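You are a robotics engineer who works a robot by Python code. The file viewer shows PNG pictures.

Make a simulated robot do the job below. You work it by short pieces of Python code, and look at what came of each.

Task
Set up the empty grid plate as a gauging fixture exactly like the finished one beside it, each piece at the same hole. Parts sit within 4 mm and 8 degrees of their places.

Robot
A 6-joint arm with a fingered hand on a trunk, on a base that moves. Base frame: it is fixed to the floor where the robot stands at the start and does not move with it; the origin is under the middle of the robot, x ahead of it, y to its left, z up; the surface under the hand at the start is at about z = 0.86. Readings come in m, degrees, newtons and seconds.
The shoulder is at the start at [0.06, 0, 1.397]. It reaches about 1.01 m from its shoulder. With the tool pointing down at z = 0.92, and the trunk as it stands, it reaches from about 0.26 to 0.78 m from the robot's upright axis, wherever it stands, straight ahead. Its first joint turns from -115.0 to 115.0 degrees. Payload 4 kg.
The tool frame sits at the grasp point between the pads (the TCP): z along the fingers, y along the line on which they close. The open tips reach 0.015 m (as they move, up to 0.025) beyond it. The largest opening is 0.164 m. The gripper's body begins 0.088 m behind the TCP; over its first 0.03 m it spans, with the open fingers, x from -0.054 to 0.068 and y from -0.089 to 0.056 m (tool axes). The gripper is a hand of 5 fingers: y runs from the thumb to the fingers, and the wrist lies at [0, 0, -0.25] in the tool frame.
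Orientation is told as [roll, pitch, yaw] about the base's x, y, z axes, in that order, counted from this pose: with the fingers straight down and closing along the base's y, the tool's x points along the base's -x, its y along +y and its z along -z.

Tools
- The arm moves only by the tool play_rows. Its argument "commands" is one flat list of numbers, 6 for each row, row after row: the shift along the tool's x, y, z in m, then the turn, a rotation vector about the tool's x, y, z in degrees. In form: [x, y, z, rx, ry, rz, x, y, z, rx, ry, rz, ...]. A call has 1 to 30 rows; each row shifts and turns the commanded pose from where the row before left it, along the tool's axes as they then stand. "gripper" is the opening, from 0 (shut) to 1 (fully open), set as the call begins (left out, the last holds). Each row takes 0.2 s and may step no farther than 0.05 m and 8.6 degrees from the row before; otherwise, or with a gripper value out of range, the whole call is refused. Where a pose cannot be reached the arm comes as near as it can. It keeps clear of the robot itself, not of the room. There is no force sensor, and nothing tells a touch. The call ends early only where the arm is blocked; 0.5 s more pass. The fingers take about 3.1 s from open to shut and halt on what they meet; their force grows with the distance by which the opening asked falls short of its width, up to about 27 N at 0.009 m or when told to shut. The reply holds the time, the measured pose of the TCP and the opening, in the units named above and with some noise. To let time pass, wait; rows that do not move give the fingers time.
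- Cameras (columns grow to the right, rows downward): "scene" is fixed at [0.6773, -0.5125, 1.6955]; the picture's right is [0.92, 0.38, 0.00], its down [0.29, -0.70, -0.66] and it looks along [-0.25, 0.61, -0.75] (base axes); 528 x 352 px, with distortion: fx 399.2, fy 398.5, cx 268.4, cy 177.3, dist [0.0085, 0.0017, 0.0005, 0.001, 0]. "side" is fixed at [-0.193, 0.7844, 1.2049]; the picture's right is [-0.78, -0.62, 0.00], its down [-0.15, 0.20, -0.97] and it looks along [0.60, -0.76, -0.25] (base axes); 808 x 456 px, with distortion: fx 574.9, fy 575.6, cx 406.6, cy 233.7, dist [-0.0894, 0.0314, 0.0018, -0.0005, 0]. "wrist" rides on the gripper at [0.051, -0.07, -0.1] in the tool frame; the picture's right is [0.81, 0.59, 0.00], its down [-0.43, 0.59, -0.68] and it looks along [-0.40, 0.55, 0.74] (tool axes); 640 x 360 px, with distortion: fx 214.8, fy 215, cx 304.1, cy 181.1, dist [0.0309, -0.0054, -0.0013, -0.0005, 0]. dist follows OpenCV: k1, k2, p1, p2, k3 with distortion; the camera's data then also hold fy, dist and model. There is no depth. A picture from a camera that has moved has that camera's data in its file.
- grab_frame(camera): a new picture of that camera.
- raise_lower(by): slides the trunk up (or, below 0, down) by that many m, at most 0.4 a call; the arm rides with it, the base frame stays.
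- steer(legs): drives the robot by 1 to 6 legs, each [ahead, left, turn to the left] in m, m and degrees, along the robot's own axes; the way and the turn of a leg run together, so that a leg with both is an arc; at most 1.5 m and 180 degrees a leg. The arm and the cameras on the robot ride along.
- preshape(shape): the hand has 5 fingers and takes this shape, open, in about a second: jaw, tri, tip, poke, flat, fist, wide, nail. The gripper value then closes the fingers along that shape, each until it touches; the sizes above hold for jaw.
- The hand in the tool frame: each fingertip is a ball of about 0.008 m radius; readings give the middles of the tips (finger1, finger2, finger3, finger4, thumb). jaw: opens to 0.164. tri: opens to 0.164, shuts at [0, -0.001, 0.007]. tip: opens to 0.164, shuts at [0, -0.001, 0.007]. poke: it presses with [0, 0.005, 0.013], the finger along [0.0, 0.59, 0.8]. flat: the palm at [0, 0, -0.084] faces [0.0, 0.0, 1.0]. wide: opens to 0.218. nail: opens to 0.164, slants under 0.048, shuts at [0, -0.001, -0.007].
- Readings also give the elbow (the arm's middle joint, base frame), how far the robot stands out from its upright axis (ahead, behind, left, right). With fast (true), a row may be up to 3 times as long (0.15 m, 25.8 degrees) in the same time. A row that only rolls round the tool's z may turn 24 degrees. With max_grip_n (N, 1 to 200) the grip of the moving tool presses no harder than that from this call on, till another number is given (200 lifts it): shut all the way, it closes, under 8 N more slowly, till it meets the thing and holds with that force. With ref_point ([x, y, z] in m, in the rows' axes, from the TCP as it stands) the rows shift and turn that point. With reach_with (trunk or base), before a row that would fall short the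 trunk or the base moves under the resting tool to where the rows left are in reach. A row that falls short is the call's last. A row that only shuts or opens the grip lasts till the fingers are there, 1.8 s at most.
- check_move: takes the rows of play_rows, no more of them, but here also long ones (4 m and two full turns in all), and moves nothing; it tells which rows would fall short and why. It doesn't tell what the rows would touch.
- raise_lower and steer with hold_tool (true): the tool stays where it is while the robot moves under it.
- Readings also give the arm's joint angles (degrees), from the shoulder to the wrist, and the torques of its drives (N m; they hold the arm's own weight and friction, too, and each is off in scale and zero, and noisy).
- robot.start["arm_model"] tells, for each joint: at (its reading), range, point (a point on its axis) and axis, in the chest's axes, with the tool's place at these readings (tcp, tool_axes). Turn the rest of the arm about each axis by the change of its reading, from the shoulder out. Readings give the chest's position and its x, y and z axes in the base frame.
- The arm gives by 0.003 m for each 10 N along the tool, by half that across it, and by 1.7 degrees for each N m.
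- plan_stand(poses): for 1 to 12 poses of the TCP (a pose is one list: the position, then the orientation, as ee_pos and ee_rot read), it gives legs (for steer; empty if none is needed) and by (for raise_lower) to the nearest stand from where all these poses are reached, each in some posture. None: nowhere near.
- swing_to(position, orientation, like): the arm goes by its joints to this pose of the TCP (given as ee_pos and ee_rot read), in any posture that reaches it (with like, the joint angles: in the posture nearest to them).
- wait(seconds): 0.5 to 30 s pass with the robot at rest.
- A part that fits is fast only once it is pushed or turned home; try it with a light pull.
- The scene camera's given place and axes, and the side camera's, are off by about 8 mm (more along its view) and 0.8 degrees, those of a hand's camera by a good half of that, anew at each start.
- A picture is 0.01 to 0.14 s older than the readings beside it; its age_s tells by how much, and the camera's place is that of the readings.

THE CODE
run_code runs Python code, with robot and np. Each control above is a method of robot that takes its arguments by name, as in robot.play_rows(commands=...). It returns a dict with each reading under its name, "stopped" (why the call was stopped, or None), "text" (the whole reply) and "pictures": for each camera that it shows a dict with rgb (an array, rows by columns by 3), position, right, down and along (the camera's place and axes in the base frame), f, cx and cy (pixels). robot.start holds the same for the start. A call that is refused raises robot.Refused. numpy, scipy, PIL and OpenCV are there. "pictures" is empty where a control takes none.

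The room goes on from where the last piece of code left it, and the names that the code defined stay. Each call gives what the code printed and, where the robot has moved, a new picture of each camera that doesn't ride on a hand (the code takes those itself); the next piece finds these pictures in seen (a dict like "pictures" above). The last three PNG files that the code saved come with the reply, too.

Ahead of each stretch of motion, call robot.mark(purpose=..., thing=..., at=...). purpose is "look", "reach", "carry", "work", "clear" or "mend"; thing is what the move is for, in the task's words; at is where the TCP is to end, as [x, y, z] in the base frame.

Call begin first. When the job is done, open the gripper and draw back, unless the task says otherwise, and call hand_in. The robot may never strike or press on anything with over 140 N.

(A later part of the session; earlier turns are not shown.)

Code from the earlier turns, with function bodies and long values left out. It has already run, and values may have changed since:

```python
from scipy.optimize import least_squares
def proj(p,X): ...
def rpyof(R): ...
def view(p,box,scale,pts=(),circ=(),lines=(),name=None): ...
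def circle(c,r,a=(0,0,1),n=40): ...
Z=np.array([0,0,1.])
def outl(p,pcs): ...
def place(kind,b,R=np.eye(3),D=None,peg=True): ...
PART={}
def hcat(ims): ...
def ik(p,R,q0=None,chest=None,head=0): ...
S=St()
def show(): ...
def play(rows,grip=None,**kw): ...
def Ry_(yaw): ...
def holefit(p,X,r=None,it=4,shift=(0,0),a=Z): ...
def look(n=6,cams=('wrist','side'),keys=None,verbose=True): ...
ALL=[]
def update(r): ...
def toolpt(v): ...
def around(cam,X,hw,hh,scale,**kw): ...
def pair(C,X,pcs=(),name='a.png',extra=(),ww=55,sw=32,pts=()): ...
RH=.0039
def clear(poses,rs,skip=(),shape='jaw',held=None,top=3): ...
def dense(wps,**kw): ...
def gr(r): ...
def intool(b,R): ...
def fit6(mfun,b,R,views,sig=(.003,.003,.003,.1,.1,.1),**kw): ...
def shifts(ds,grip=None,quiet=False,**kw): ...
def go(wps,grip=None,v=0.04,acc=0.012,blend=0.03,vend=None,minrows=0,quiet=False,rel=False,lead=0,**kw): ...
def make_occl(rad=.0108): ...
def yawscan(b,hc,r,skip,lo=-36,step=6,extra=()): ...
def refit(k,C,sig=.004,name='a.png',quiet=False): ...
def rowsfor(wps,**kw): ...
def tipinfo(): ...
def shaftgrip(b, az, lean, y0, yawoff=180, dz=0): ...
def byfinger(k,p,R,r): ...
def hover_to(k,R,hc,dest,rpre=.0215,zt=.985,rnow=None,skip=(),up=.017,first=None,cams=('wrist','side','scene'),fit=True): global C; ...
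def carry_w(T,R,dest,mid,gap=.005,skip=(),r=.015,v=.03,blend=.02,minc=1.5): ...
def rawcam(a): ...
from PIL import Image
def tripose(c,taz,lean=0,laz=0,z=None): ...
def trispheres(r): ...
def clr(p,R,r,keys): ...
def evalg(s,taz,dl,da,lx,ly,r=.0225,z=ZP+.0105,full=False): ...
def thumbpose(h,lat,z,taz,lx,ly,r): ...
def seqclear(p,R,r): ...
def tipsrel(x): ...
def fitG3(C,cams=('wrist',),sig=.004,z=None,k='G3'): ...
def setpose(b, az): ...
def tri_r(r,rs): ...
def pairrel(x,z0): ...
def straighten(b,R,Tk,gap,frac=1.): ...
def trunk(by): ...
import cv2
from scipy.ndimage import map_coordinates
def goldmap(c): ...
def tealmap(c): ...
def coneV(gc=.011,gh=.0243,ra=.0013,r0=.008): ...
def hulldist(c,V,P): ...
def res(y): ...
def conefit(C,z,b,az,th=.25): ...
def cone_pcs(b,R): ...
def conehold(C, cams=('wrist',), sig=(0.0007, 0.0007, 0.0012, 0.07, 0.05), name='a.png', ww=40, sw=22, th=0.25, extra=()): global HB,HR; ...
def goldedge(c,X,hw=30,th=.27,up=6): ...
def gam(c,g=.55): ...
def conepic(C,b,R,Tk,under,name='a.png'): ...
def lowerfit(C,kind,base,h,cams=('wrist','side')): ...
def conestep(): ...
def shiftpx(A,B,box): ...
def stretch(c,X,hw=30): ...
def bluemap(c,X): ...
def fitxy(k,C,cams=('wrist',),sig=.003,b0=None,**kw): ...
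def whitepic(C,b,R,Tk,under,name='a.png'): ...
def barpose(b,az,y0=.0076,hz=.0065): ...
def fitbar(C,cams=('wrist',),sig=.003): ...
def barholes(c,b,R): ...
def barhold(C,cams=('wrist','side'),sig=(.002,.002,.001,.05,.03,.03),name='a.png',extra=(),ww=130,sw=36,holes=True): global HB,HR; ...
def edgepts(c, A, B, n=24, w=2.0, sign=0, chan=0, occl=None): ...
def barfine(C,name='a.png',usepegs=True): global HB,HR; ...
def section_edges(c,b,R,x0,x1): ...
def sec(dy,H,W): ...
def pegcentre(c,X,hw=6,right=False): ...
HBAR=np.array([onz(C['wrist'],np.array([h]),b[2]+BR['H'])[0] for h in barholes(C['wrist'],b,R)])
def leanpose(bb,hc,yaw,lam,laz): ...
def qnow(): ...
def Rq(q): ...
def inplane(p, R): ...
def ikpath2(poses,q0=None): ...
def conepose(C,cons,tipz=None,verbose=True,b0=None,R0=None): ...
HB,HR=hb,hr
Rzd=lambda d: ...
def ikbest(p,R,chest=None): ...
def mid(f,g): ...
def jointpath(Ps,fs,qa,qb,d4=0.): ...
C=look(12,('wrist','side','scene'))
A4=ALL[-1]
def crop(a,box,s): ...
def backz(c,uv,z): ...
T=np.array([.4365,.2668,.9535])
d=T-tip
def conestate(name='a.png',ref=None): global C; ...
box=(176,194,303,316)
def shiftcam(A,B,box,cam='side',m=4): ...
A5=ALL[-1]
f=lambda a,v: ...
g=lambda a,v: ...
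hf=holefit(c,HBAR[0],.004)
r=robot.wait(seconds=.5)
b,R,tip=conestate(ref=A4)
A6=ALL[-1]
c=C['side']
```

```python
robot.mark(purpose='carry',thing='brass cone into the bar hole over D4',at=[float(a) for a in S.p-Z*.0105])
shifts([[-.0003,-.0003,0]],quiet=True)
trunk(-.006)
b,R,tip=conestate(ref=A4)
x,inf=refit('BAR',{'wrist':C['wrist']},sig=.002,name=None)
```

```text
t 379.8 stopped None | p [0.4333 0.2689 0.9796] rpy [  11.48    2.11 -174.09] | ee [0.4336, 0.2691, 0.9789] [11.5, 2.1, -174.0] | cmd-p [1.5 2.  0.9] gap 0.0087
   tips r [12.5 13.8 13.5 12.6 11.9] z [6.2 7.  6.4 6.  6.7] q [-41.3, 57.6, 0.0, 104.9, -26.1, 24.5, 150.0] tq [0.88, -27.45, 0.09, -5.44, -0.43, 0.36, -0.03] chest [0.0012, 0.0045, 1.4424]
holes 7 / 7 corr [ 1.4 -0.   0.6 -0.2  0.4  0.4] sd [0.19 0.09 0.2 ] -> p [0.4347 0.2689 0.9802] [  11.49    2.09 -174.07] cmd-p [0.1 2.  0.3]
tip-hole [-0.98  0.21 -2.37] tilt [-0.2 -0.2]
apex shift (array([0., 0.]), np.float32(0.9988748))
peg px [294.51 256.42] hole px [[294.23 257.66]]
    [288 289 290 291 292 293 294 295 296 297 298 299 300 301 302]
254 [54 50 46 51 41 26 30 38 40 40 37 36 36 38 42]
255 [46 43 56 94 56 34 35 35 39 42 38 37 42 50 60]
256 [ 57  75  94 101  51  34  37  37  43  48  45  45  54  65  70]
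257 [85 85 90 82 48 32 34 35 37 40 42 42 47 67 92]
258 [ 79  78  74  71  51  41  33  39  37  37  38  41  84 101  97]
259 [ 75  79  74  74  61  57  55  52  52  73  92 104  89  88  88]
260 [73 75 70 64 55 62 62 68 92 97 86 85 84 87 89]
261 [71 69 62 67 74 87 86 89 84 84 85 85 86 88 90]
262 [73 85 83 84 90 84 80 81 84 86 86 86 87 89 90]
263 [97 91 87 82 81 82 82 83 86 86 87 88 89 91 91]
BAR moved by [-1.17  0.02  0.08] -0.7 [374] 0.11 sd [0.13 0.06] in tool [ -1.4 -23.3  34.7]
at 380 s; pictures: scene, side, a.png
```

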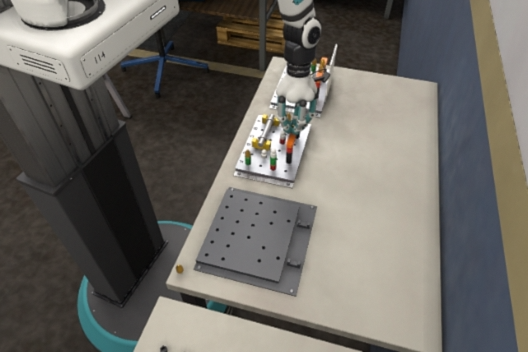

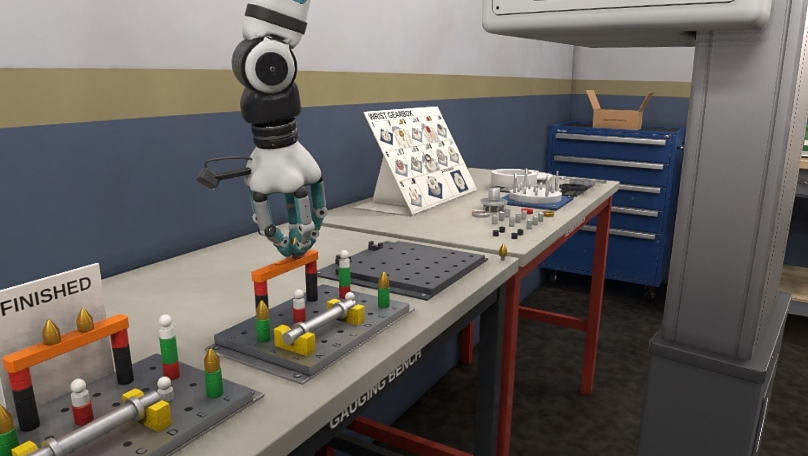

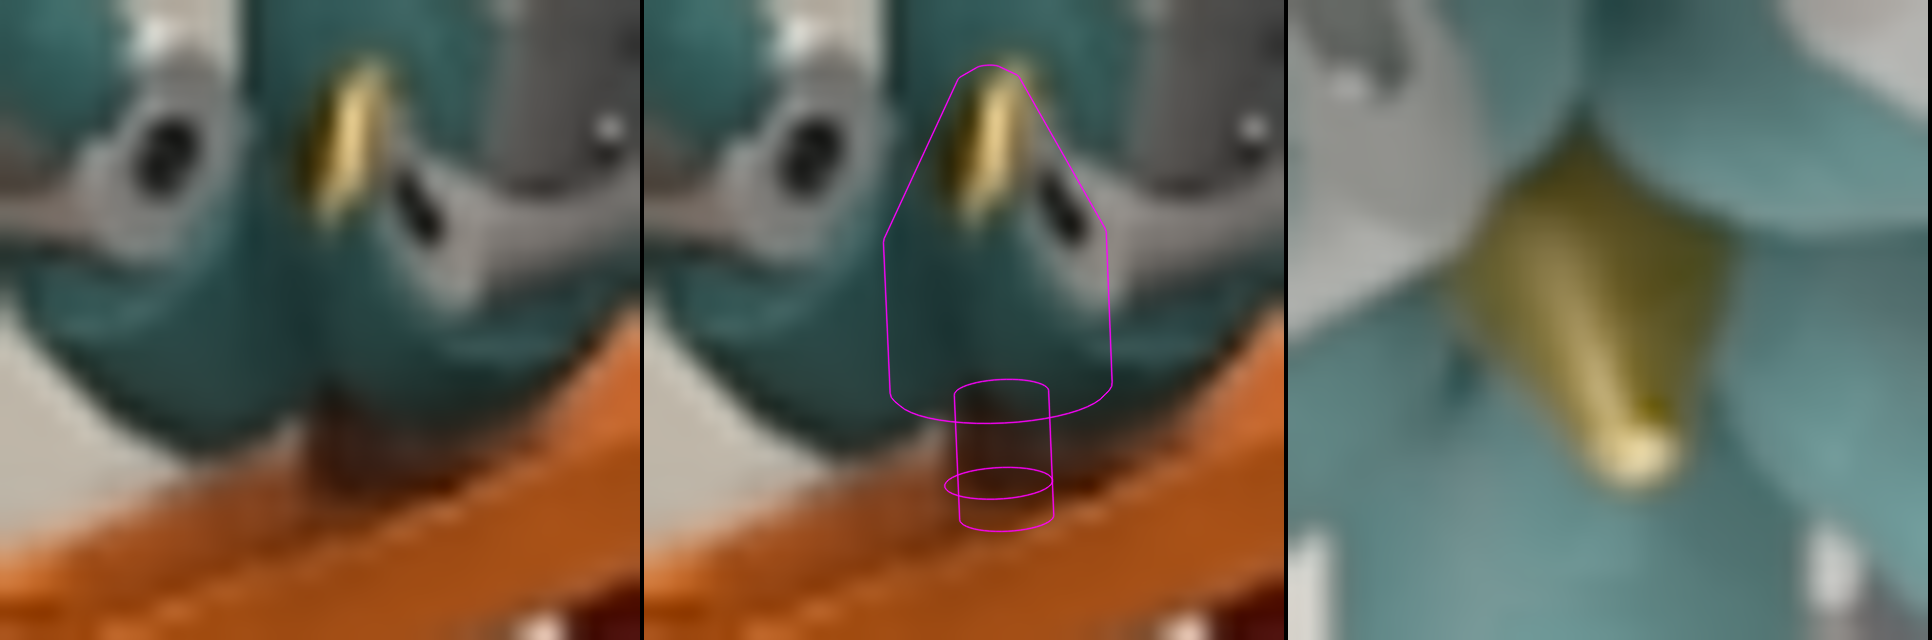

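```python
shifts([[.0006,-.0001,-.0016],[.0001,0,-.002],[0,0,0]])
b,R,tip=conestate(ref=A4)
x,inf=refit('BAR',{'wrist':C['wrist']},sig=.002,name=None)
print(clear([(S.p,S.R)],.0135,skip=['C3'],top=2),clear([(S.p,S.R)],.0205,skip=['C3'],top=2))
```

```text
t 380.5 stopped None | p [0.4363 0.2679 0.9762] rpy [  11.46    2.09 -174.11] | ee [0.4374, 0.268, 0.9753] [11.5, 2.1, -174.1] | cmd-p [-0.8  2.8  0.7] gap 0.0087
   tips r [12.5 13.8 13.5 12.6 11.9] z [6.2 7.  6.4 6.  6.7] q [-41.1, 58.3, 0.0, 104.4, -26.2, 24.4, 150.0] tq [0.44, -28.14, -0.19, -5.3, -0.47, 0.3, 0.12] chest [0.0013, 0.0046, 1.4424]
holes 7 / 7 corr [ 0.   0.3  0.2  0.  -0.1  1.5] sd [0.17 0.09 0.2 ] -> p [0.4363 0.2682 0.9765] [  11.46    2.1  -174.02] cmd-p [-0.8  2.5  0.5]
tip-hole [ 0.63 -0.43 -6.1 ] tilt [-0.2 -0.2]
apex shift (array([0.125, 0.   ]), np.float32(0.9969236))
peg px [294.24 258.56] hole px [[294.23 257.66]]
    [288 289 290 291 292 293 294 295 296 297 298 299 300 301 302]
256 [47 47 44 38 35 31 41 46 48 44 40 36 33 31 35]
257 [46 42 37 39 28 21 28 30 38 39 33 33 37 40 73]
258 [31 35 39 42 34 25 31 26 24 24 25 61 97 84 86]
259 [51 45 40 37 39 37 32 34 50 77 87 78 72 74 79]
260 [48 42 37 35 46 47 52 85 86 79 77 75 73 77 80]
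261 [45 42 52 61 76 80 85 74 72 73 76 79 76 79 80]
262 [66 75 84 88 82 77 77 73 73 76 78 79 79 80 82]
263 [83 85 84 80 79 77 78 74 75 79 80 82 81 81 82]
264 [78 79 81 81 80 79 80 78 78 81 82 84 81 78 81]
265 [ 80  80  81  81  80  81  81  81  82  83  80  85  81  84 145]
BAR moved by [-0.55 -0.31  0.01] -0.4 [371] 0.11 sd [0.13 0.06] in tool [ -2.2 -22.9  31. ]
[(2.8, 'BAR', 'f5.2', 0), (25.1, 'R2', 'f3.2', 0)] [(1.4, 'BAR', 'f5.2', 0), (24.7, 'R2', 'f3.2', 0)]
at 381 s; pictures: scene, side, a.png
```

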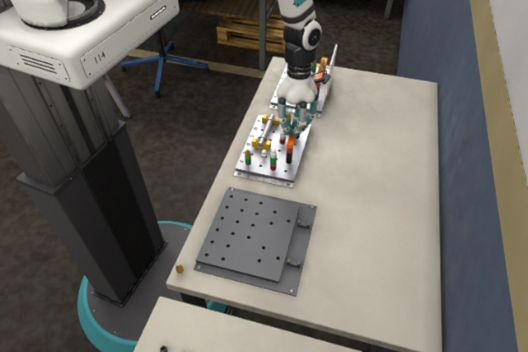

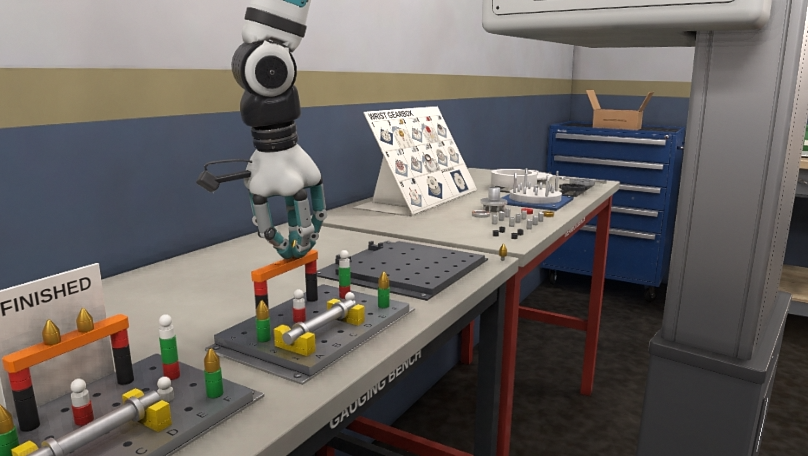

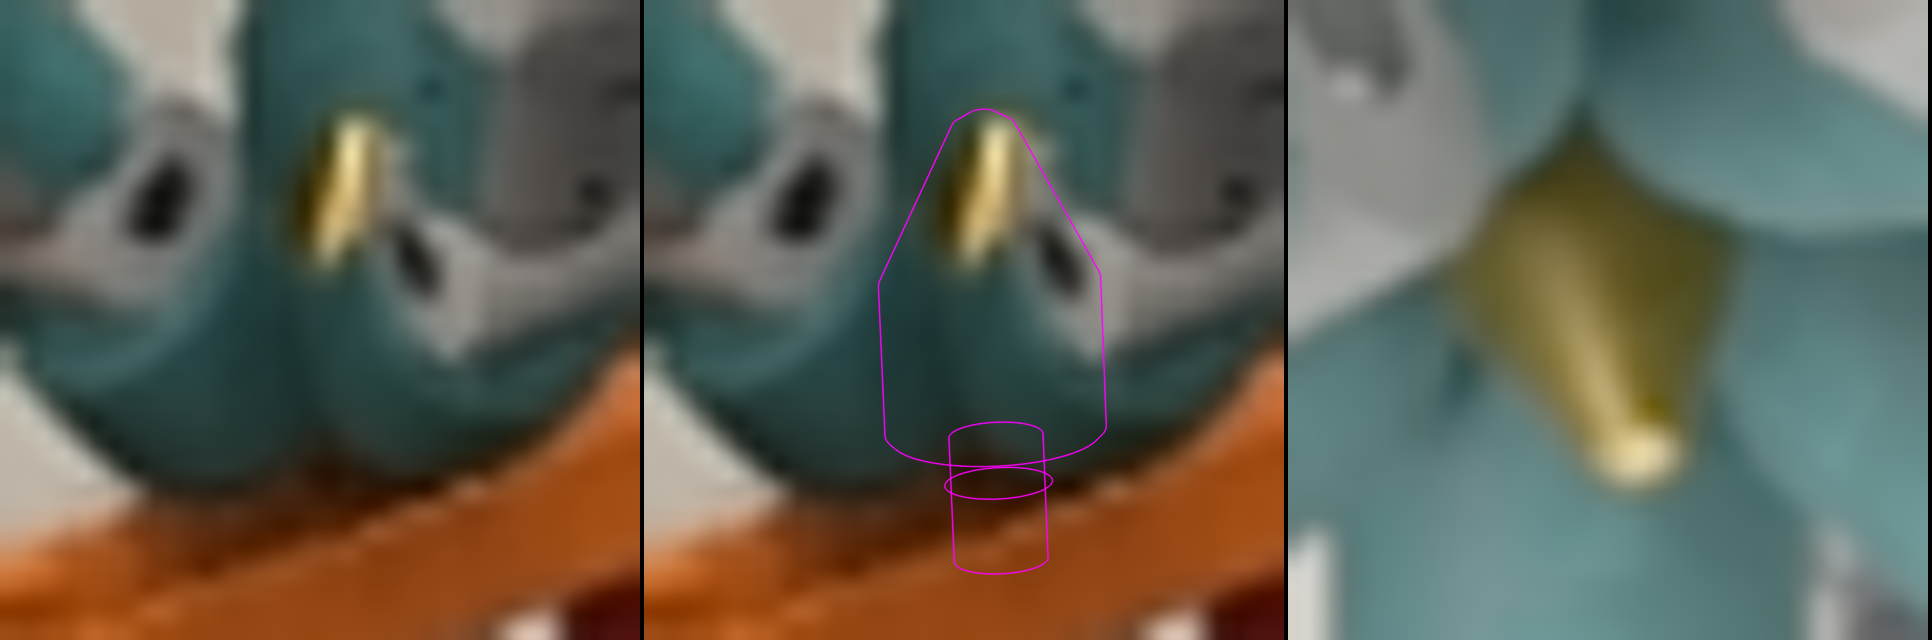

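```python
robot.mark(purpose='clear',thing='brass cone on the bar over D4',at=[float(a) for a in S.p+[0,0,.04]])
play([0.]*12,grip=gr(.0205)); show()
C=look(12,('wrist','side','scene'))
b,R,inf=fit6(lambda b,R:cone_pcs(b,R)[:1],T,np.eye(3),[C['wrist'],C['side']],sig=(.0005,.0005,.002,.02,.02,.001),w=1.8,it=6,step=.7,teal_ok=True,occl=make_occl(),minc=12)
print('seat error',((b-T)*1000).round(2),'tilt',np.degrees(R[:2,2]).round(1),inf['n'])
pair({c:gam(C[c],.7) for c in ('wrist','side')},T+Z*.012,cone_pcs(T,np.eye(3))[:1],'a.png',ww=36,sw=20)
pair({c:gam(C[c],.7) for c in ('wrist','side')},T+Z*.012,(),'b.png',ww=36,sw=20)
```

```text
t 381.9 stopped None | p [0.4363 0.2679 0.9763] rpy [  11.46    2.1  -174.11] | ee [0.4374, 0.268, 0.9753] [11.5, 2.1, -174.1] | cmd-p [-0.8  2.8  0.7] gap 0.0244
   tips r [20.  20.8 19.9 20.1 20.3] z [5.8 7.2 6.3 6.6 7.7] q [-41.1, 58.3, 0.0, 104.5, -26.3, 24.4, 150.0] tq [0.0, -27.85, 0.24, -5.22, -0.42, 0.39, 0.02] chest [0.0012, 0.0045, 1.4424]
holes 9 / 9 corr [ 0.   0.3  0.2  0.1 -0.   1.2] sd [0.17 0.08 0.2 ] -> p [0.4363 0.2681 0.9765] [  11.45    2.11 -174.04] cmd-p [-0.9  2.6  0.5]
seat error [ 0.11 -0.89 -0.4 ] tilt [0.3 0.1] [52, 22]
at 382 s; pictures: scene, side, a.png, b.png
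```

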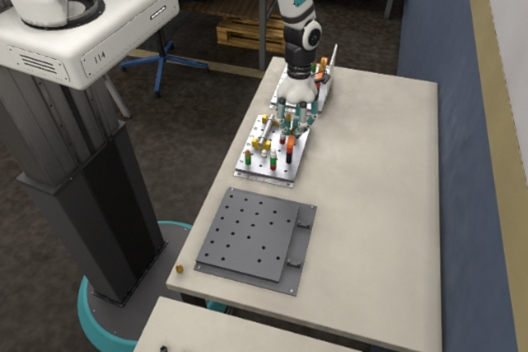

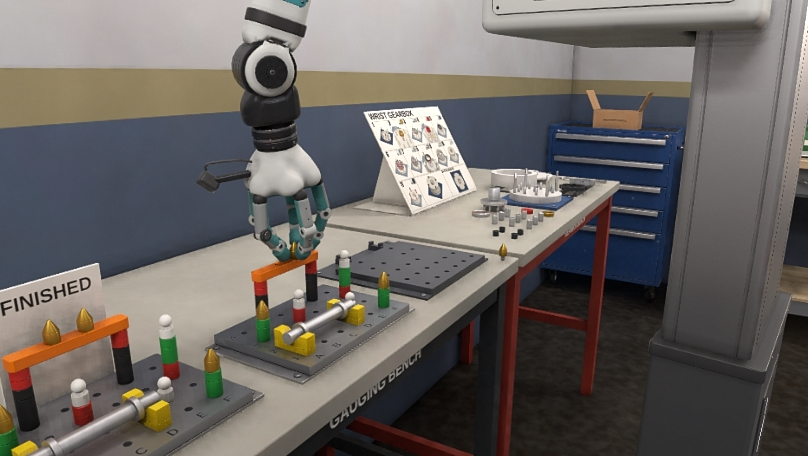

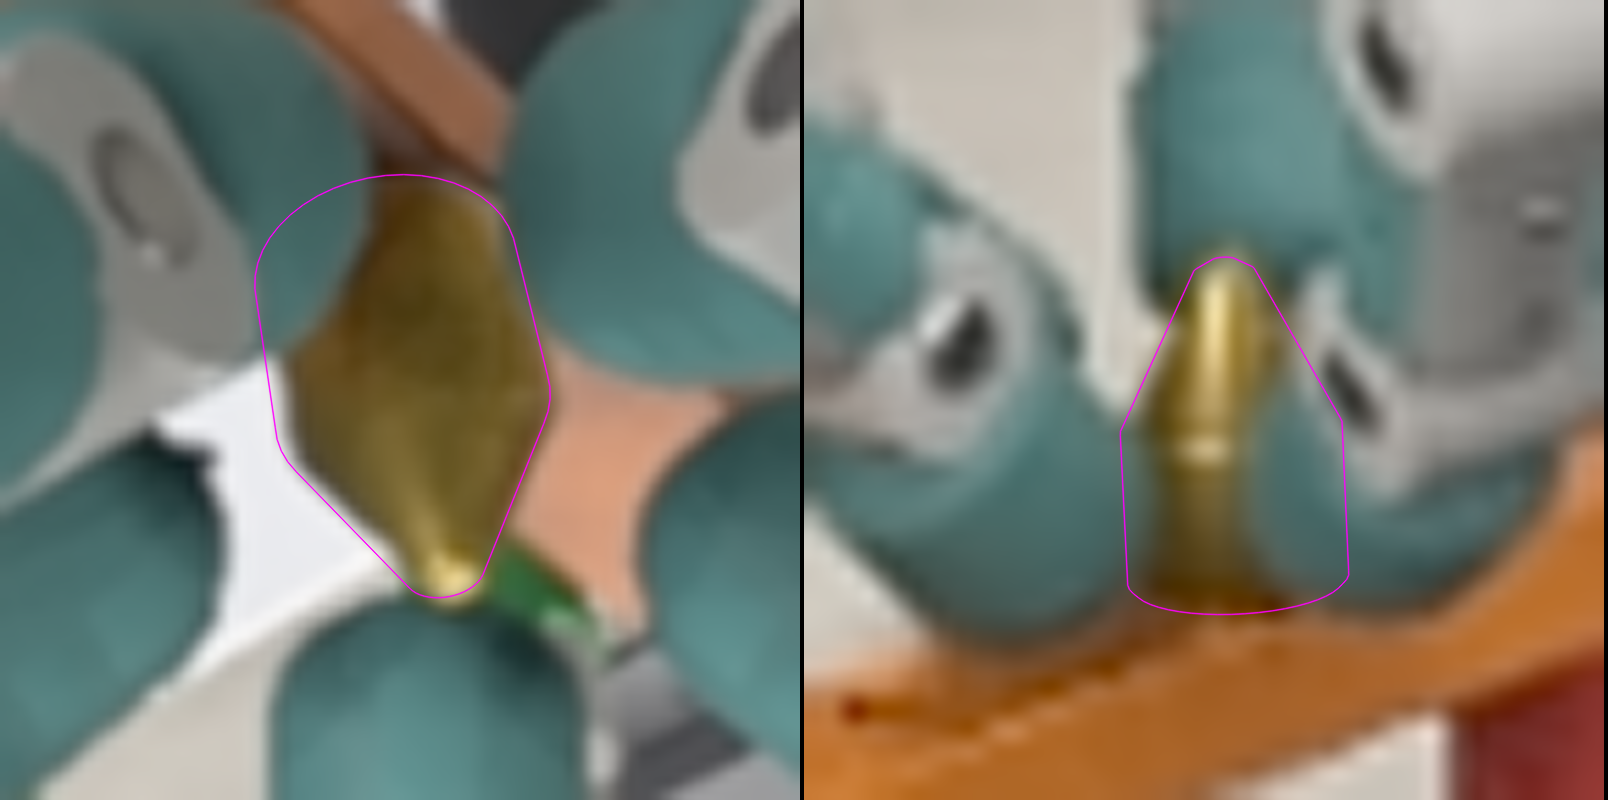

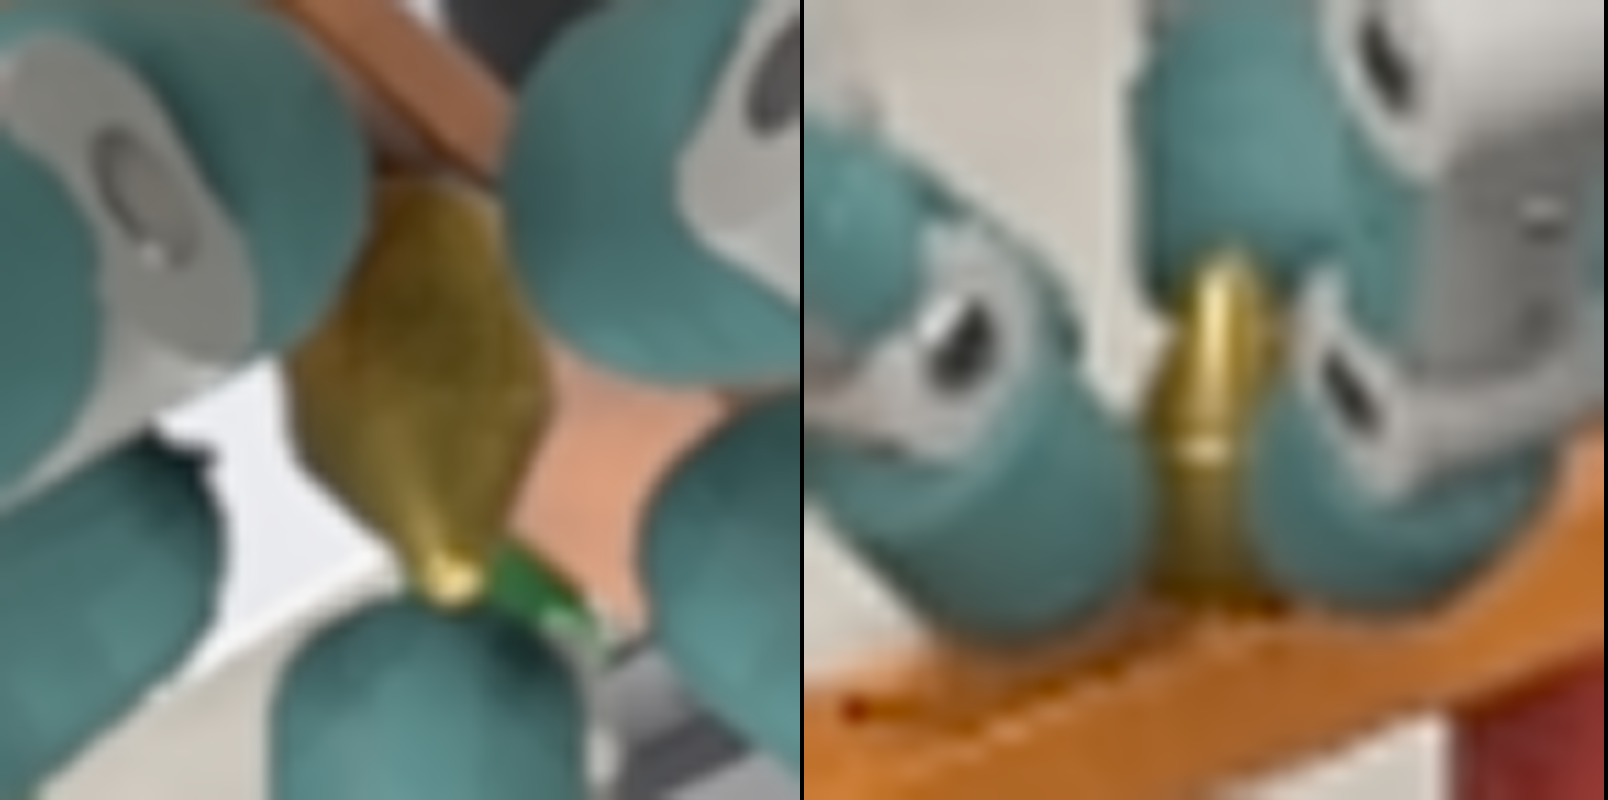

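```python
PART['C3'].update(b=T.copy(),done=True)
c4=PART['C4']['b'].copy(); hc4=.0085
print(yawscan(c4,hc4,.0215,['C4'],lo=-141,step=9))
R4=Ry_(-105); pg=c4+Z*(hc4+.0066); ph=c4+Z*(.0245+.017+.0066)
for p_ in (pg,ph,ph+Z*.03): print(ikbest(p_,R4)[:1])
W1=S.p+Z*.036; W3=ph+Z*.03+[.006,.012,0]
qa=ik(W1,S.R,qnow(),chest=S.r['chest position'])[0]; qb=ikbest(W3,R4)[0]; print(qa.round(1),qb)
def midp(f,g):
    p=W1+(W3-W1)*f; p[2]=W1[2]+(W3[2]-W1[2])*g; return p
fs=np.array([.12,.25,.38,.5,.62,.75,.88]); Ps=[midp(f,g) for f,g in zip(fs,(-.05,0,.1,.25,.42,.6,.8))]
best=None
for v in (.034,.037,.04,.043):
    kw=dict(v=v,acc=.010,vend=.003,blend=.03); ok=[]
    for d4 in (-1.5,-1.2,-.9,-.6,-.3,0,.3,.6,.9,1.2,1.5):
        wps=[(W1,S.R)]+jointpath(Ps,fs,qa,qb,d4)+[(W3,R4),(ph,R4)]
        rows,poses=rowsfor(wps,**kw); t_=robot.check_move(commands=rows)['text']
        if t_.startswith('every row'): ok.append(d4)
    print(v,len(rows)//6,ok,t_[:150])
    if ok and (best is None or len(ok)>best[0]): best=(len(ok),v,float(np.median(ok)))
Q=ikpath2(poses)
for q,(p,R) in zip(Q,poses): print(q.round(1),p.round(3),rpyof(R).round(0))
```

```text
[(-141, 4.9, 'tray'), (-132, 5.9, 'tray'), (-123, 8.7, 'tray'), (-114, 9.5, 'traybase'), (-105, 7.7, 'traybase'), (-96, 6.7, 'traybase'), (-87, 6.6, 'traybase'), (-78, 5.9, 'tray')]
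[array([ 33.3,  67.5, 119.3,   0. ,  -6.8, -18.3])]
[array([ 33.3,  61.8, 123.3,   0. ,  -5.1, -18.3])]
[array([ 33.3,  56.5, 126.7,   0. ,  -3.2, -18.3])]
[-40.8  53.  107.1 -24.   26.9 147.2] [ 31.   56.5 126.9   0.   -3.4 -16. ]
0.034 20 [-0.3, 0, 0.3, 0.6, 0.9] would fall short: row 15 (row 15: the arm can't take that pose from this posture; short by 0.015 m and 2.0 degrees; another posture of the arm reaches
0.037 19 [-0.3, 0, 0.3, 0.6, 0.9] would fall short: row 14, 15 (row 14: the arm can't take that pose from this posture; short by 0.018 m and 2.0 degrees; another posture of the arm rea
0.04 18 [-0.3, 0, 0.3, 0.6, 0.9] would fall short: row 13, 14 (row 13: the arm can't take that pose from this posture; short by 0.018 m and 2.0 degrees; another posture of the arm rea
0.043 18 [-0.3, 0, 0.3, 0.6, 0.9] would fall short: row 13, 14 (row 13: the arm can't take that pose from this posture; short by 0.02 m and 3.0 degrees; another posture of the arm reac
[-40.9  56.7 105.1 -25.2  25.5 148.7   0. ] [0.435 0.268 0.987] [  12.    2. -174.]
[-40.7  54.1 106.7 -24.3  26.3 147.2   0. ] [0.436 0.267 1.004] [  11.    2. -174.]
[-38.9  51.9 109.5 -22.8  25.3 140.5   0. ] [0.433 0.251 1.014] [  11.    0. -170.]
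[-35.2  50.3 113.3 -20.4  23.  128.1   0. ] [0.426 0.22  1.015] [   9.   -2. -164.]
[-30.6  49.1 117.1 -17.6  20.4 113.9   0. ] [0.418 0.185 1.014] [   7.   -5. -157.]
[-25.3  48.4 120.5 -14.4  17.8  98.6   0. ] [0.41  0.148 1.011] [   4.   -6. -150.]
[-19.1  48.2 123.5 -11.   15.1  82.4   0.1] [0.402 0.108 1.006] [   1.   -7. -143.]
[-12.3  48.6 125.7  -7.4  12.4  66.1   0.1] [0.394 0.069 1.   ] [  -2.   -6. -136.]
[ -5.2  49.5 127.2  -3.9   9.8  50.    0.1] [0.385 0.03  0.992] [  -4.   -5. -131.]
[  2.2  50.7 128.3  -0.3   7.2  33.9   0.1] [ 0.377 -0.009  0.984] [  -5.   -3. -126.]
[  9.7  51.9 128.8   3.6   4.5  17.6   0.2] [ 0.368 -0.048  0.976] [  -5.   -2. -121.]
[ 17.   53.3 128.7   8.2   2.    0.8   0.4] [ 0.36  -0.087  0.968] [  -4.   -0. -116.]
[ 23.   54.6 128.2  -2.   -0.4   0.4   0.9] [ 0.353 -0.122  0.96 ] [  -2.    0. -111.]
[ 28.   55.8 127.5  -1.9  -2.3  -8.6   0.2] [ 0.347 -0.15   0.953] [  -1.    0. -107.]
[ 31.1  57.5 126.3  -0.3  -3.7 -15.5   0.1] [ 0.342 -0.167  0.943] [  -0.    0. -105.]
[ 32.4  59.9 124.7  -0.   -4.6 -17.4   0. ] [ 0.339 -0.175  0.93 ] [   0.    0. -105.]
[ 33.1  61.4 123.7   0.   -5.  -18.1   0. ] [ 0.337 -0.178  0.921] [   0.    0. -105.]
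[ 33.3  61.8 123.3   0.   -5.1 -18.3   0. ] [ 0.337 -0.179  0.919] [   0.    0. -105.]
at 382 s; pictures: scene, side
```

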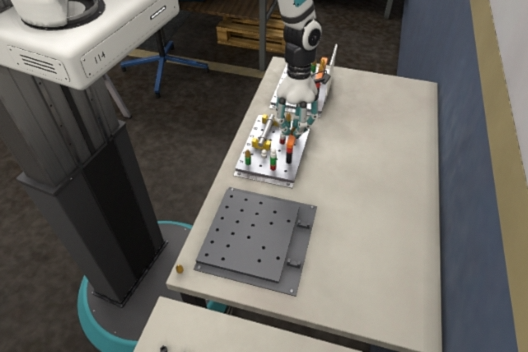

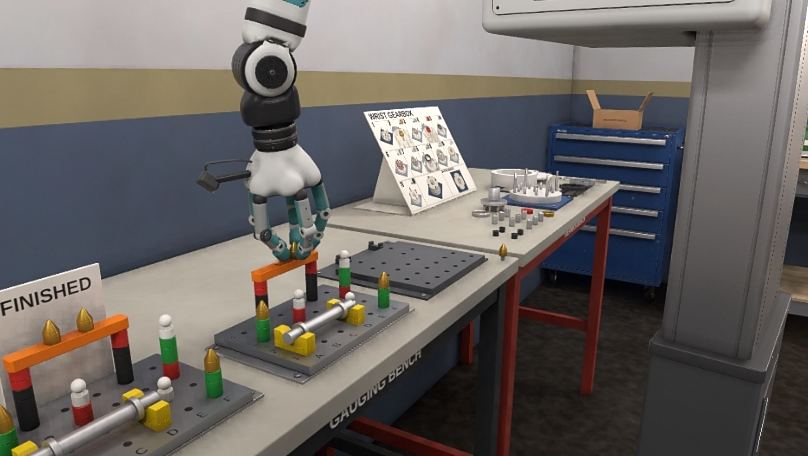

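```python
W1=S.p+Z*.042
qa=ik(W1,S.R,qnow(),chest=S.r['chest position'])[0]; Ps=[midp(f,g) for f,g in zip(fs,(-.02,.03,.12,.25,.42,.6,.8))]
kw=dict(v=.037,acc=.010,vend=.003,blend=.02)
ok=[d4 for d4 in (-.6,-.3,0,.3,.6,.9,1.2) if robot.check_move(commands=rowsfor([(W1,S.R)]+jointpath(Ps,fs,qa,qb,d4)+[(W3,R4),(ph,R4)],**kw)[0])['text'].startswith('every row')]
print(ok); d4=float(np.median(ok))
wps=[(W1,S.R)]+jointpath(Ps,fs,qa,qb,d4)+[(W3,R4),(ph,R4)]
ds=dense(wps,**kw); cl=clear(ds[2:],.021,top=5); print(cl,[clear([d_],.021,top=6,skip=['BAR'])[0] for d_ in ds[:20:2]]); assert cl[0][0]>2.5
rows,poses=rowsfor(wps,**kw); assert robot.check_move(commands=rows)['text'].startswith('every row')
robot.mark(purpose='reach',thing='brass cone for the bar hole over C4',at=[float(a) for a in pg])
go(wps,grip=gr(.0215),**kw)
C=look(10,('wrist','side','scene'))
b4=fitxy('C4',C,('wrist',)); b4b=fitxy('C4',C,('wrist','side','scene'))
pair(C,b4+Z*.008,place('gold',b4),'a.png',ww=45,sw=24)
view(C['wrist'],(0,0,640,360),2.5,name='b.png')
tipinfo()
```

```text
[-0.6, -0.3, 0, 0.3, 0.6, 0.9]
[(5.4, 'C3', 'f5.2', 0), (8.5, 'BAR', 'f5.2', 0), (16.9, 'C4', 'f3.2', 73), (31.3, 'R2', 'f3.2', 0), (34.7, 'tray', 'f2.2', 73)] [(4.3, 'C3', 'f5.2', 0), (5.4, 'C3', 'f5.2', 0), (8.4, 'C3', 'f5.2', 0), (12.7, 'C3', 'f5.2', 0), (15.6, 'C3', 'f5.2', 0), (19.0, 'C3', 'f5.2', 0), (22.1, 'C3', 'f5.2', 0), (28.2, 'C3', 'f5.2', 0), (39.6, 'C3', 'f5.2', 0), (49.1, 'W3', 'f5.2', 0)]
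t 386.4 stopped None | p [ 0.3371 -0.1797  0.9171] rpy [  -0.05   -0.02 -105.17] | ee [0.3374, -0.1787, 0.9163] [-0.1, 0.0, -105.1] | cmd-p [0.5 3.1 1.2] gap 0.026
   tips r [20.8 20.4 21.5 21.2 21.1] z [5.8 7.5 6.1 7.7 5.7] q [33.0, 62.3, 0.0, 123.4, 0.0, -5.8, -17.9] tq [-0.2, -24.19, -0.36, 0.06, -0.28, 0.24, 0.03] chest [0.0021, -0.0003, 1.4441]
holes 6 / 9 corr [-0.7  0.9  0.2 -1.   0.4 -1. ] sd [0.13 0.1  0.24] -> p [ 0.3364 -0.1788  0.9172] [  -0.06   -0.07 -105.22] cmd-p [1.3 2.3 1. ]
C4 [ 0.3368 -0.179   0.8708] [55] [-0.12] in tool [ 0.   0.5 46.5]
C4 [ 0.3368 -0.179   0.8708] [55, 42, 0] [-0.13 -0.18  0.  ] in tool [-0.   0.5 46.5]
r [20.8 20.4 21.5 21.2 21.1] daz [-2. -4.  1. -2. -1.] sep34 24.2 mid [-16.7   5.6   6.9]
at 386 s; pictures: scene, side, a.png, b.png
```

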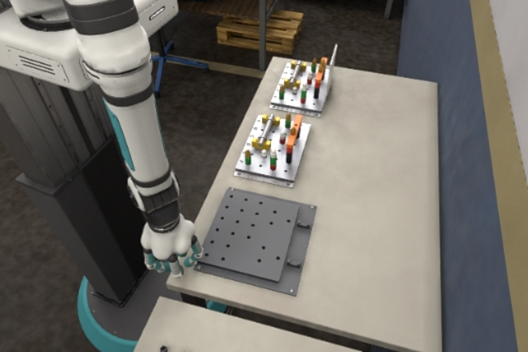

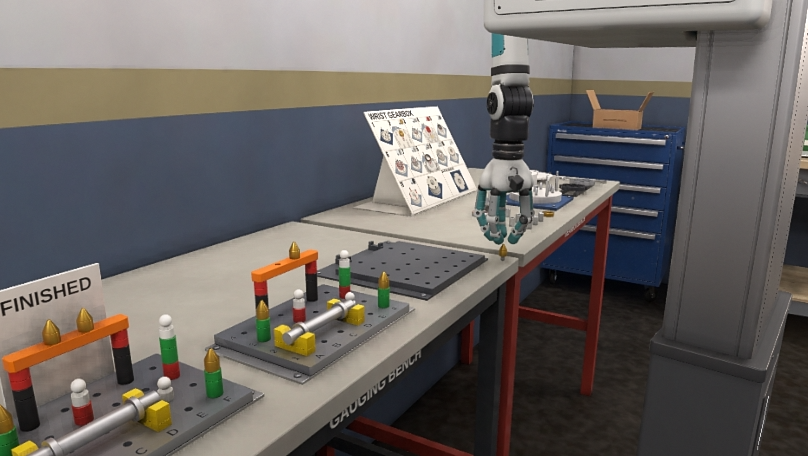

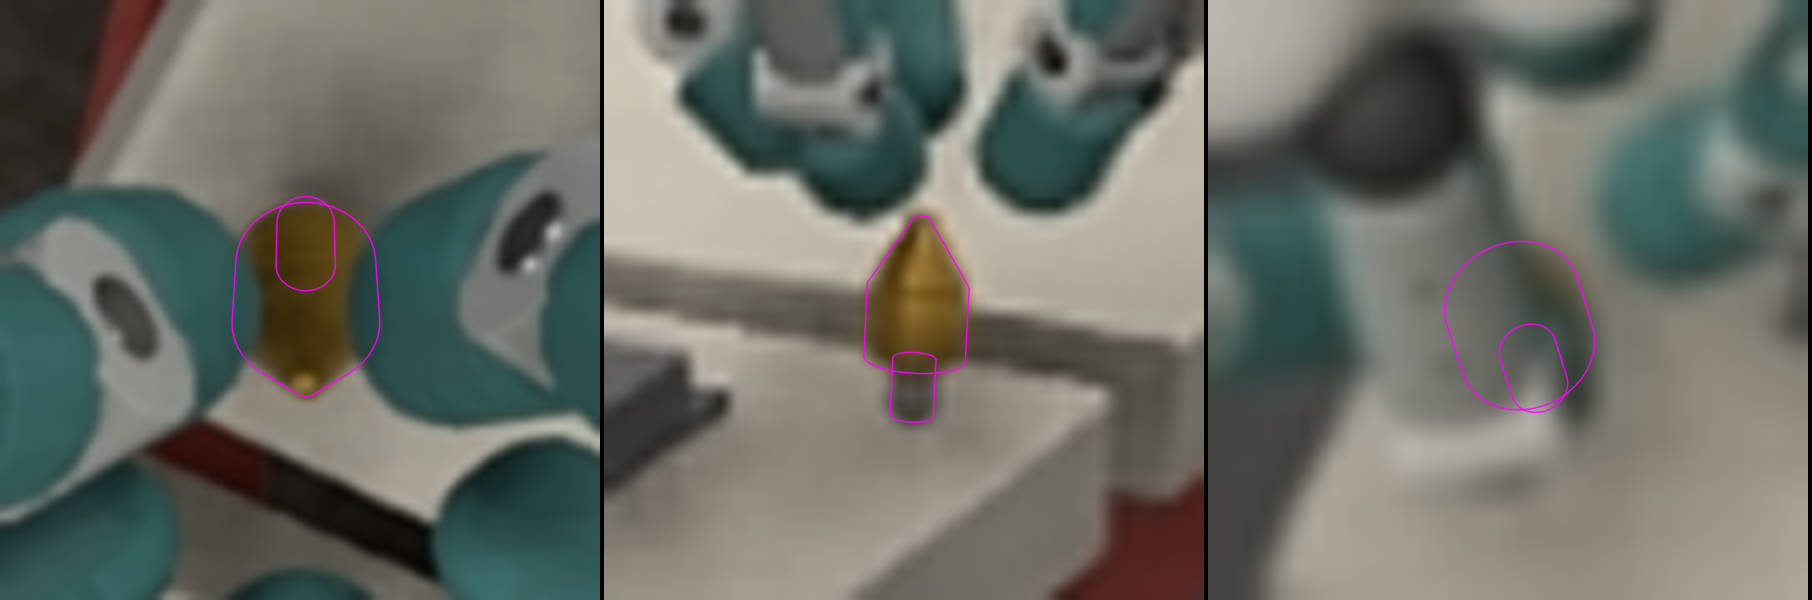

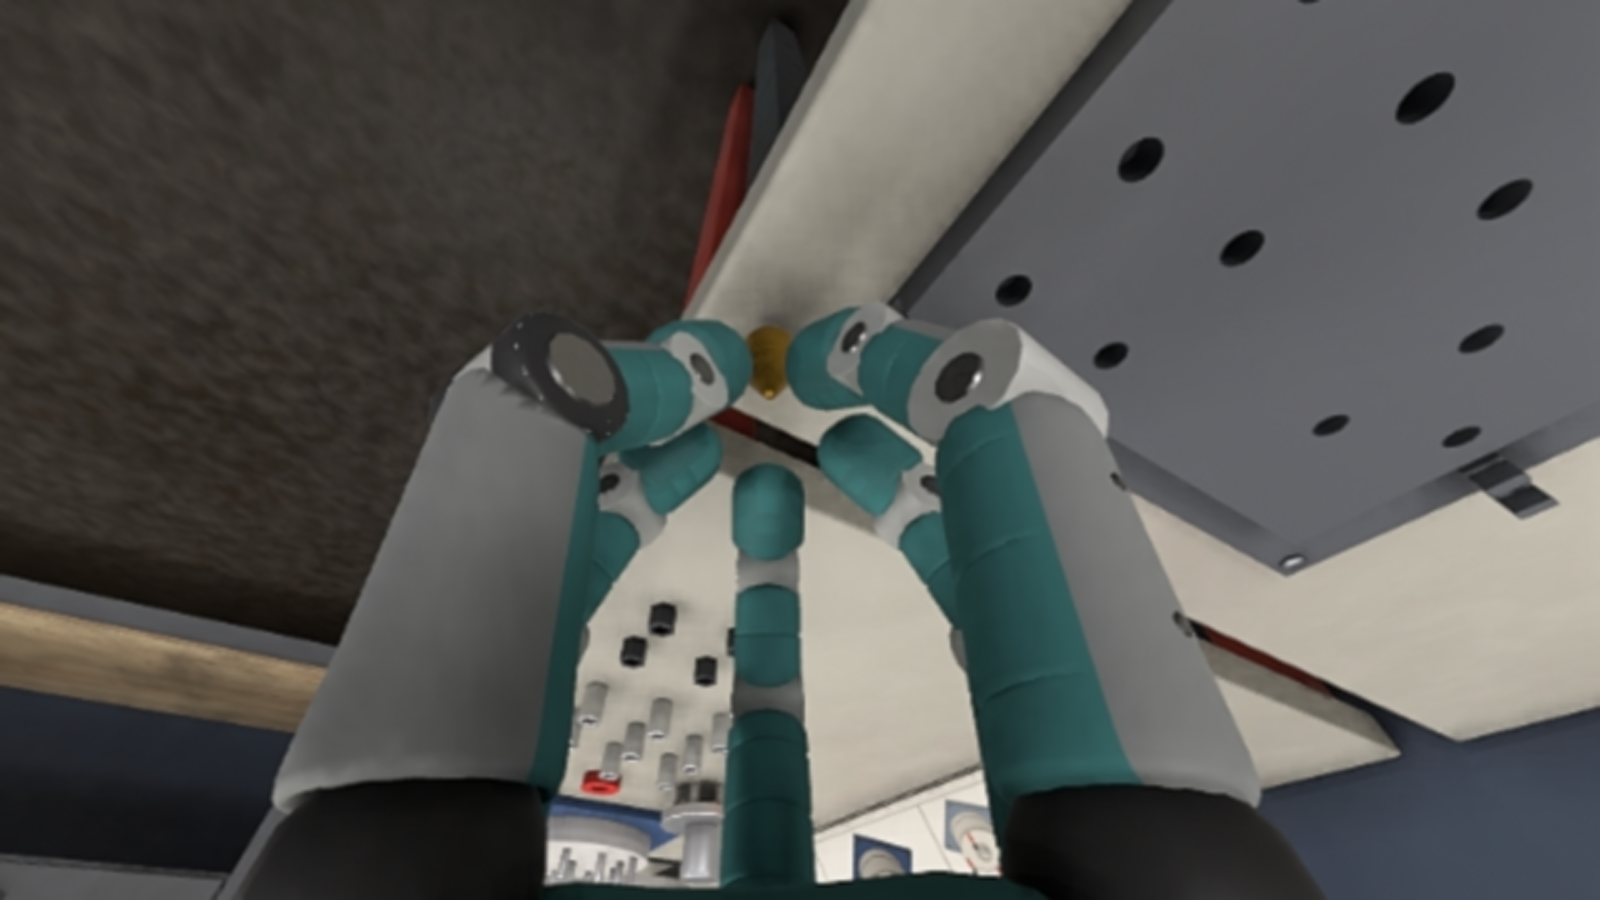

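```python
c4=b4b.copy(); PART['C4']['b']=c4.copy(); AH=ALL[-1]
pg=c4+Z*(hc4+.0066)
go([(pg,S.R)],rel=True,v=.012,acc=.006,vend=.002)
C=look(10,('wrist','side','scene'))
b=fitxy('C4',C,('wrist',))
print('pg-p',((pg-S.p)*1000).round(2))
W=np.array(S.tips)@S.R.T+S.p; print(((W-c4)*1000).round(1), np.hypot(*(W-c4)[:,:2].T).round(4))
pair(C,c4+Z*.008,place('gold',c4),'a.png',ww=45,sw=24)
```

```text
t 387.8 stopped None | p [ 0.3374 -0.1791  0.8852] rpy [  -0.01   -0.04 -105.28] | ee [0.3374, -0.1783, 0.8846] [0.0, -0.1, -105.3] | cmd-p [0.6 2.4 1.7] gap 0.026
   tips r [20.8 20.4 21.5 21.2 21.1] z [5.8 7.5 6.1 7.7 5.7] q [32.9, 67.7, 0.0, 119.5, 0.0, -7.2, -17.7] tq [-0.25, -24.05, -0.13, 0.49, -0.27, 0.08, 0.07] chest [0.0022, -0.0003, 1.4441]
holes 4 / 4 corr [-0.6  0.8  0.6  0.3 -0.6 -1.7] sd [0.25 0.09 0.31] -> p [ 0.3368 -0.1783  0.8858] [   0.02   -0.02 -105.38] cmd-p [1.1 1.7 1.1]
C4 [ 0.3365 -0.1785  0.8708] [112] [-0.27] in tool [-0.2 -0.3 15. ]
pg-p [-0.05 -0.67  0.06]
[[ -1.6  21.5   9.2]
 [ 18.7   9.1   7.5]
 [ 13.1 -16.5   9. ]
 [-11.1 -17.3   7.3]
 [-20.4   5.8   9.3]] [0.0215 0.0208 0.021  0.0206 0.0212]
at 388 s; pictures: scene, side, a.png
```

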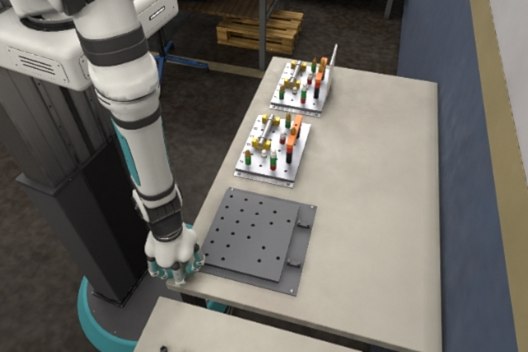

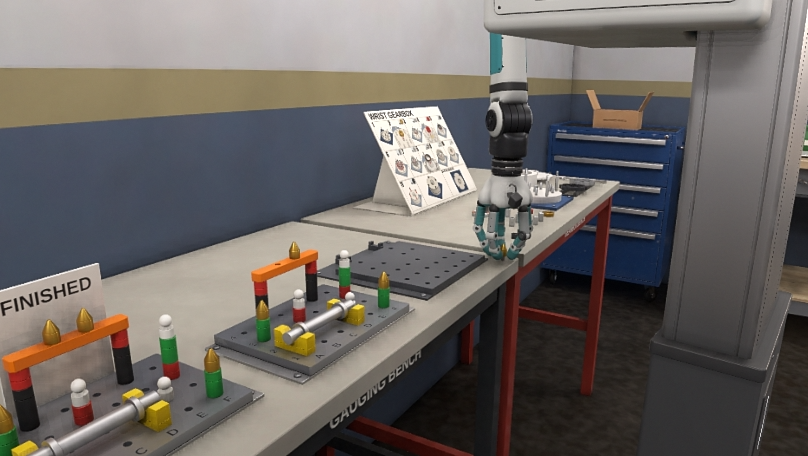

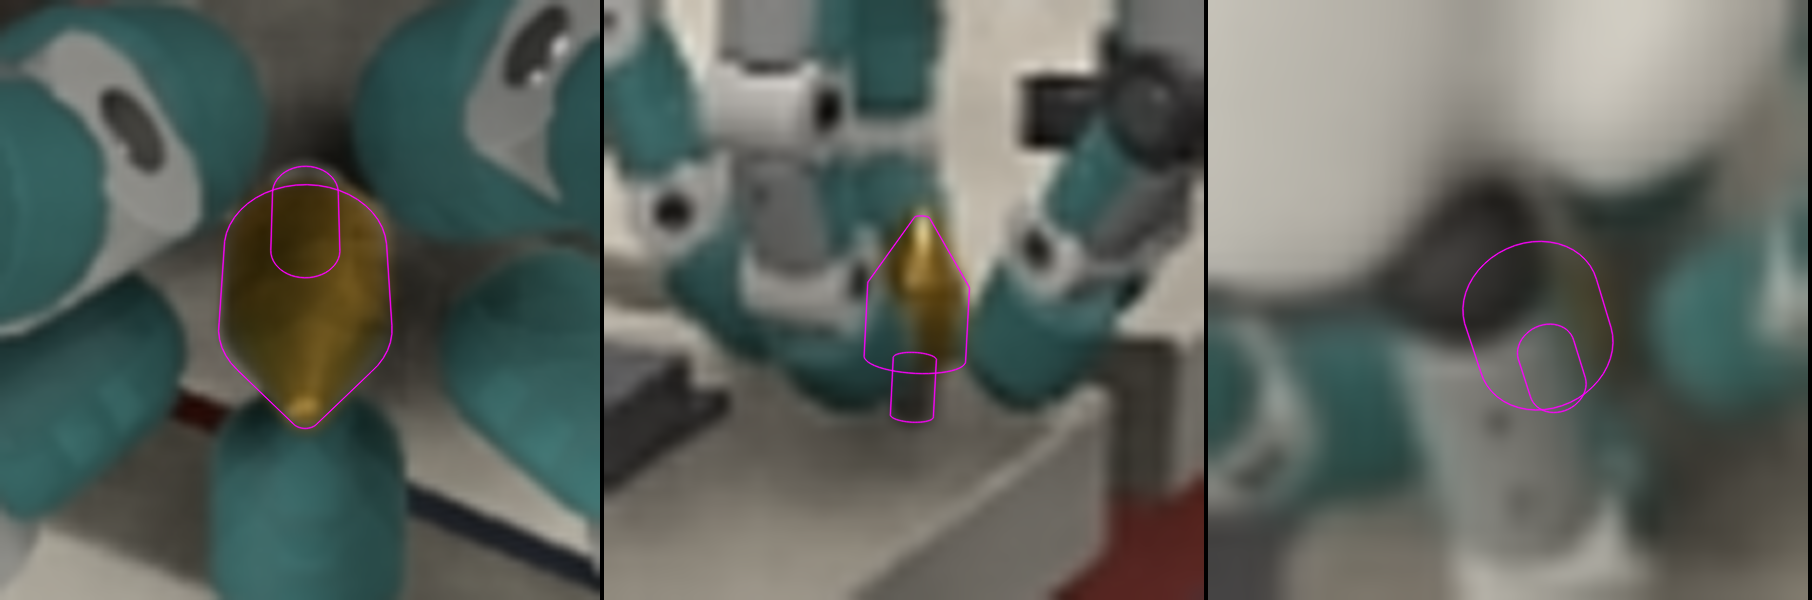

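```python
HK='C4'; HB,HR=intool(b,np.eye(3)); A0=ALL[-1]; print(HB)
play([0.]*12,grip=0.0,max_grip_n=10); show()
C=look(10,('wrist','side')); A1=ALL[-1]; tipinfo()
u=proj(C['wrist'],toolpt(HB)+S.R@HR[:,2]*.0235)[0]; box=(int(u[1])-12,int(u[1])+3,int(u[0])-6,int(u[0])+7); print(u,box,shiftpx(A0,A1,box))
rr_=np.hypot(*np.array(S.tips)[:,:2].T); assert rr_.mean()>.0115 and np.abs(shiftpx(A0,A1,box)[0]).max()<3.5
robot.mark(purpose='carry',thing='brass cone to the bar hole over C4',at=[float(a) for a in HBAR[0]+Z*.018])
shifts([[0,0,.002],[0,0,.004],[0,0,0]])
C=look(16,('wrist','side')); A2=ALL[-1]; tipinfo(); print(shiftpx(A1,A2,box))
b,R=toolpt(HB),S.R@HR
pair({c:gam(C[c],.7) for c in C},b+Z*.006,cone_pcs(b,R),'a.png',ww=40,sw=18)
bx=(int(u[0])-18,int(u[1])-28,int(u[0])+18,int(u[1])+8)
Image.fromarray(hcat([crop(A0,bx,16),crop(A1,bx,16),crop(A2,bx,16)])).save('b.png')
c=C['side']; q=proj(c,b-R[:,2]*.006)[0]; print(q); im=np.asarray(c['rgb']).mean(2); im0=np.asarray(AH['pics']['side']['rgb']).mean(2)
print('   ',np.arange(int(q[0])-5,int(q[0])+7))
for y in range(int(q[1])-3,int(q[1])+7): print(y,im[y,int(q[0])-5:int(q[0])+7].round(0).astype(int),im0[y,int(q[0])-5:int(q[0])+7].round(0).astype(int))
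print(proj(c,c4-Z*.006))
```

```text
[-0.00019129 -0.00026462  0.01504328]
t 389.4 stopped None | p [ 0.3372 -0.1789  0.8853] rpy [  -0.02   -0.04 -105.28] | ee [0.3372, -0.1781, 0.8846] [0.0, -0.1, -105.3] | cmd-p [0.8 2.2 1.6] gap 0.0087
   tips r [13.4 13.2 13.8 12.8 12.8] z [5.3 7.2 7.1 6.7 7.4] q [32.9, 67.7, 0.0, 119.5, 0.0, -7.3, -17.8] tq [-0.2, -24.32, -0.39, -0.08, -0.33, 0.2, 0.1] chest [0.0022, -0.0003, 1.4441]
holes 5 / 5 corr [-0.7  0.7  0.9  0.4  1.  -0.9] sd [0.29 0.1  0.34] -> p [ 0.3364 -0.1782  0.8861] [  -0.08   -0.03 -105.33] cmd-p [1.5 1.6 0.8]
r [13.4 13.2 13.8 12.8 12.8] daz [-3.  3. -1. -3.  2.] sep34 15.3 mid [-10.2   3.9   6.9]
[306.52865365 189.94795686] (177, 192, 300, 313) (array([0.875, 1.75 ]), np.float32(0.76607084))
t 390.3 stopped None | p [ 0.3381 -0.18    0.8915] rpy [  -0.04   -0.03 -105.26] | ee [0.3384, -0.1796, 0.8904] [-0.1, -0.1, -105.3] | cmd-p [-0.1  3.3  1.4] gap 0.0088
   tips r [13.4 13.2 13.8 12.8 12.8] z [5.3 7.2 7.1 6.7 7.4] q [32.8, 66.7, 0.0, 120.2, 0.0, -6.9, -17.7] tq [-0.55, -24.32, -0.08, 0.0, -0.31, 0.29, 0.03] chest [0.0022, -0.0003, 1.4441]
holes 4 / 4 corr [-0.4  1.8  0.4  0.8  0.9  0.6] sd [0.22 0.09 0.31] -> p [ 0.3377 -0.1782  0.8919] [  -0.1     0.   -105.23] cmd-p [0.3 1.6 1. ]
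r [13.4 13.2 13.8 12.8 12.8] daz [-3.  3. -1. -3.  2.] sep34 15.3 mid [-10.2   3.9   6.9]
(array([0., 0.]), np.float32(0.9538109))
[501.96634798 255.17862613]
    [496 497 498 499 500 501 502 503 504 505 506 507]
252 [69 68 60 57 56 56 54 49 54 63 64 64] [83 85 85 72 60 69 92 87 79 77 82 78]
253 [45 49 51 54 55 55 51 47 51 56 62 63] [74 76 79 67 57 65 80 76 71 68 71 68]
254 [39 42 46 48 50 52 49 44 55 45 51 54] [109  98  90  67  53  62  73  69  64  60  66  68]
255 [66 52 44 43 47 43 41 46 69 53 52 43] [147 147 132  90  58  58  67  63  57  54  68  66]
256 [ 95  87  78  75  64  44  39  63  97  97 100  92] [141 144 144 133 103  64  62  58  69  96 115 116]
257 [ 95  90  90  90  82  61  58  86 104 108 112 111] [138 139 139 141 124  72  66  64  88 127 129 131]
258 [ 93  84  84  85  82  81  82  89  96 102 106 107] [137 136 136 138 112  79  79  76  92 125 126 129]
259 [ 95  88  86  84  80  80  83  84  94 102 105 106] [136 134 134 134 109  68  67  68  89 122 124 126]
260 [ 93  88  87  84  81  82  82  85  96 101 104 105] [133 132 130 129 127  91  67  76 107 123 124 126]
261 [ 91  88  87  84  82  83  83  86  93  99 101 103] [131 130 128 127 125 122 114 122 124 122 122 123]
[[502.21682184 258.08341437]]
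at 390 s; pictures: scene, side, a.png, b.png
```

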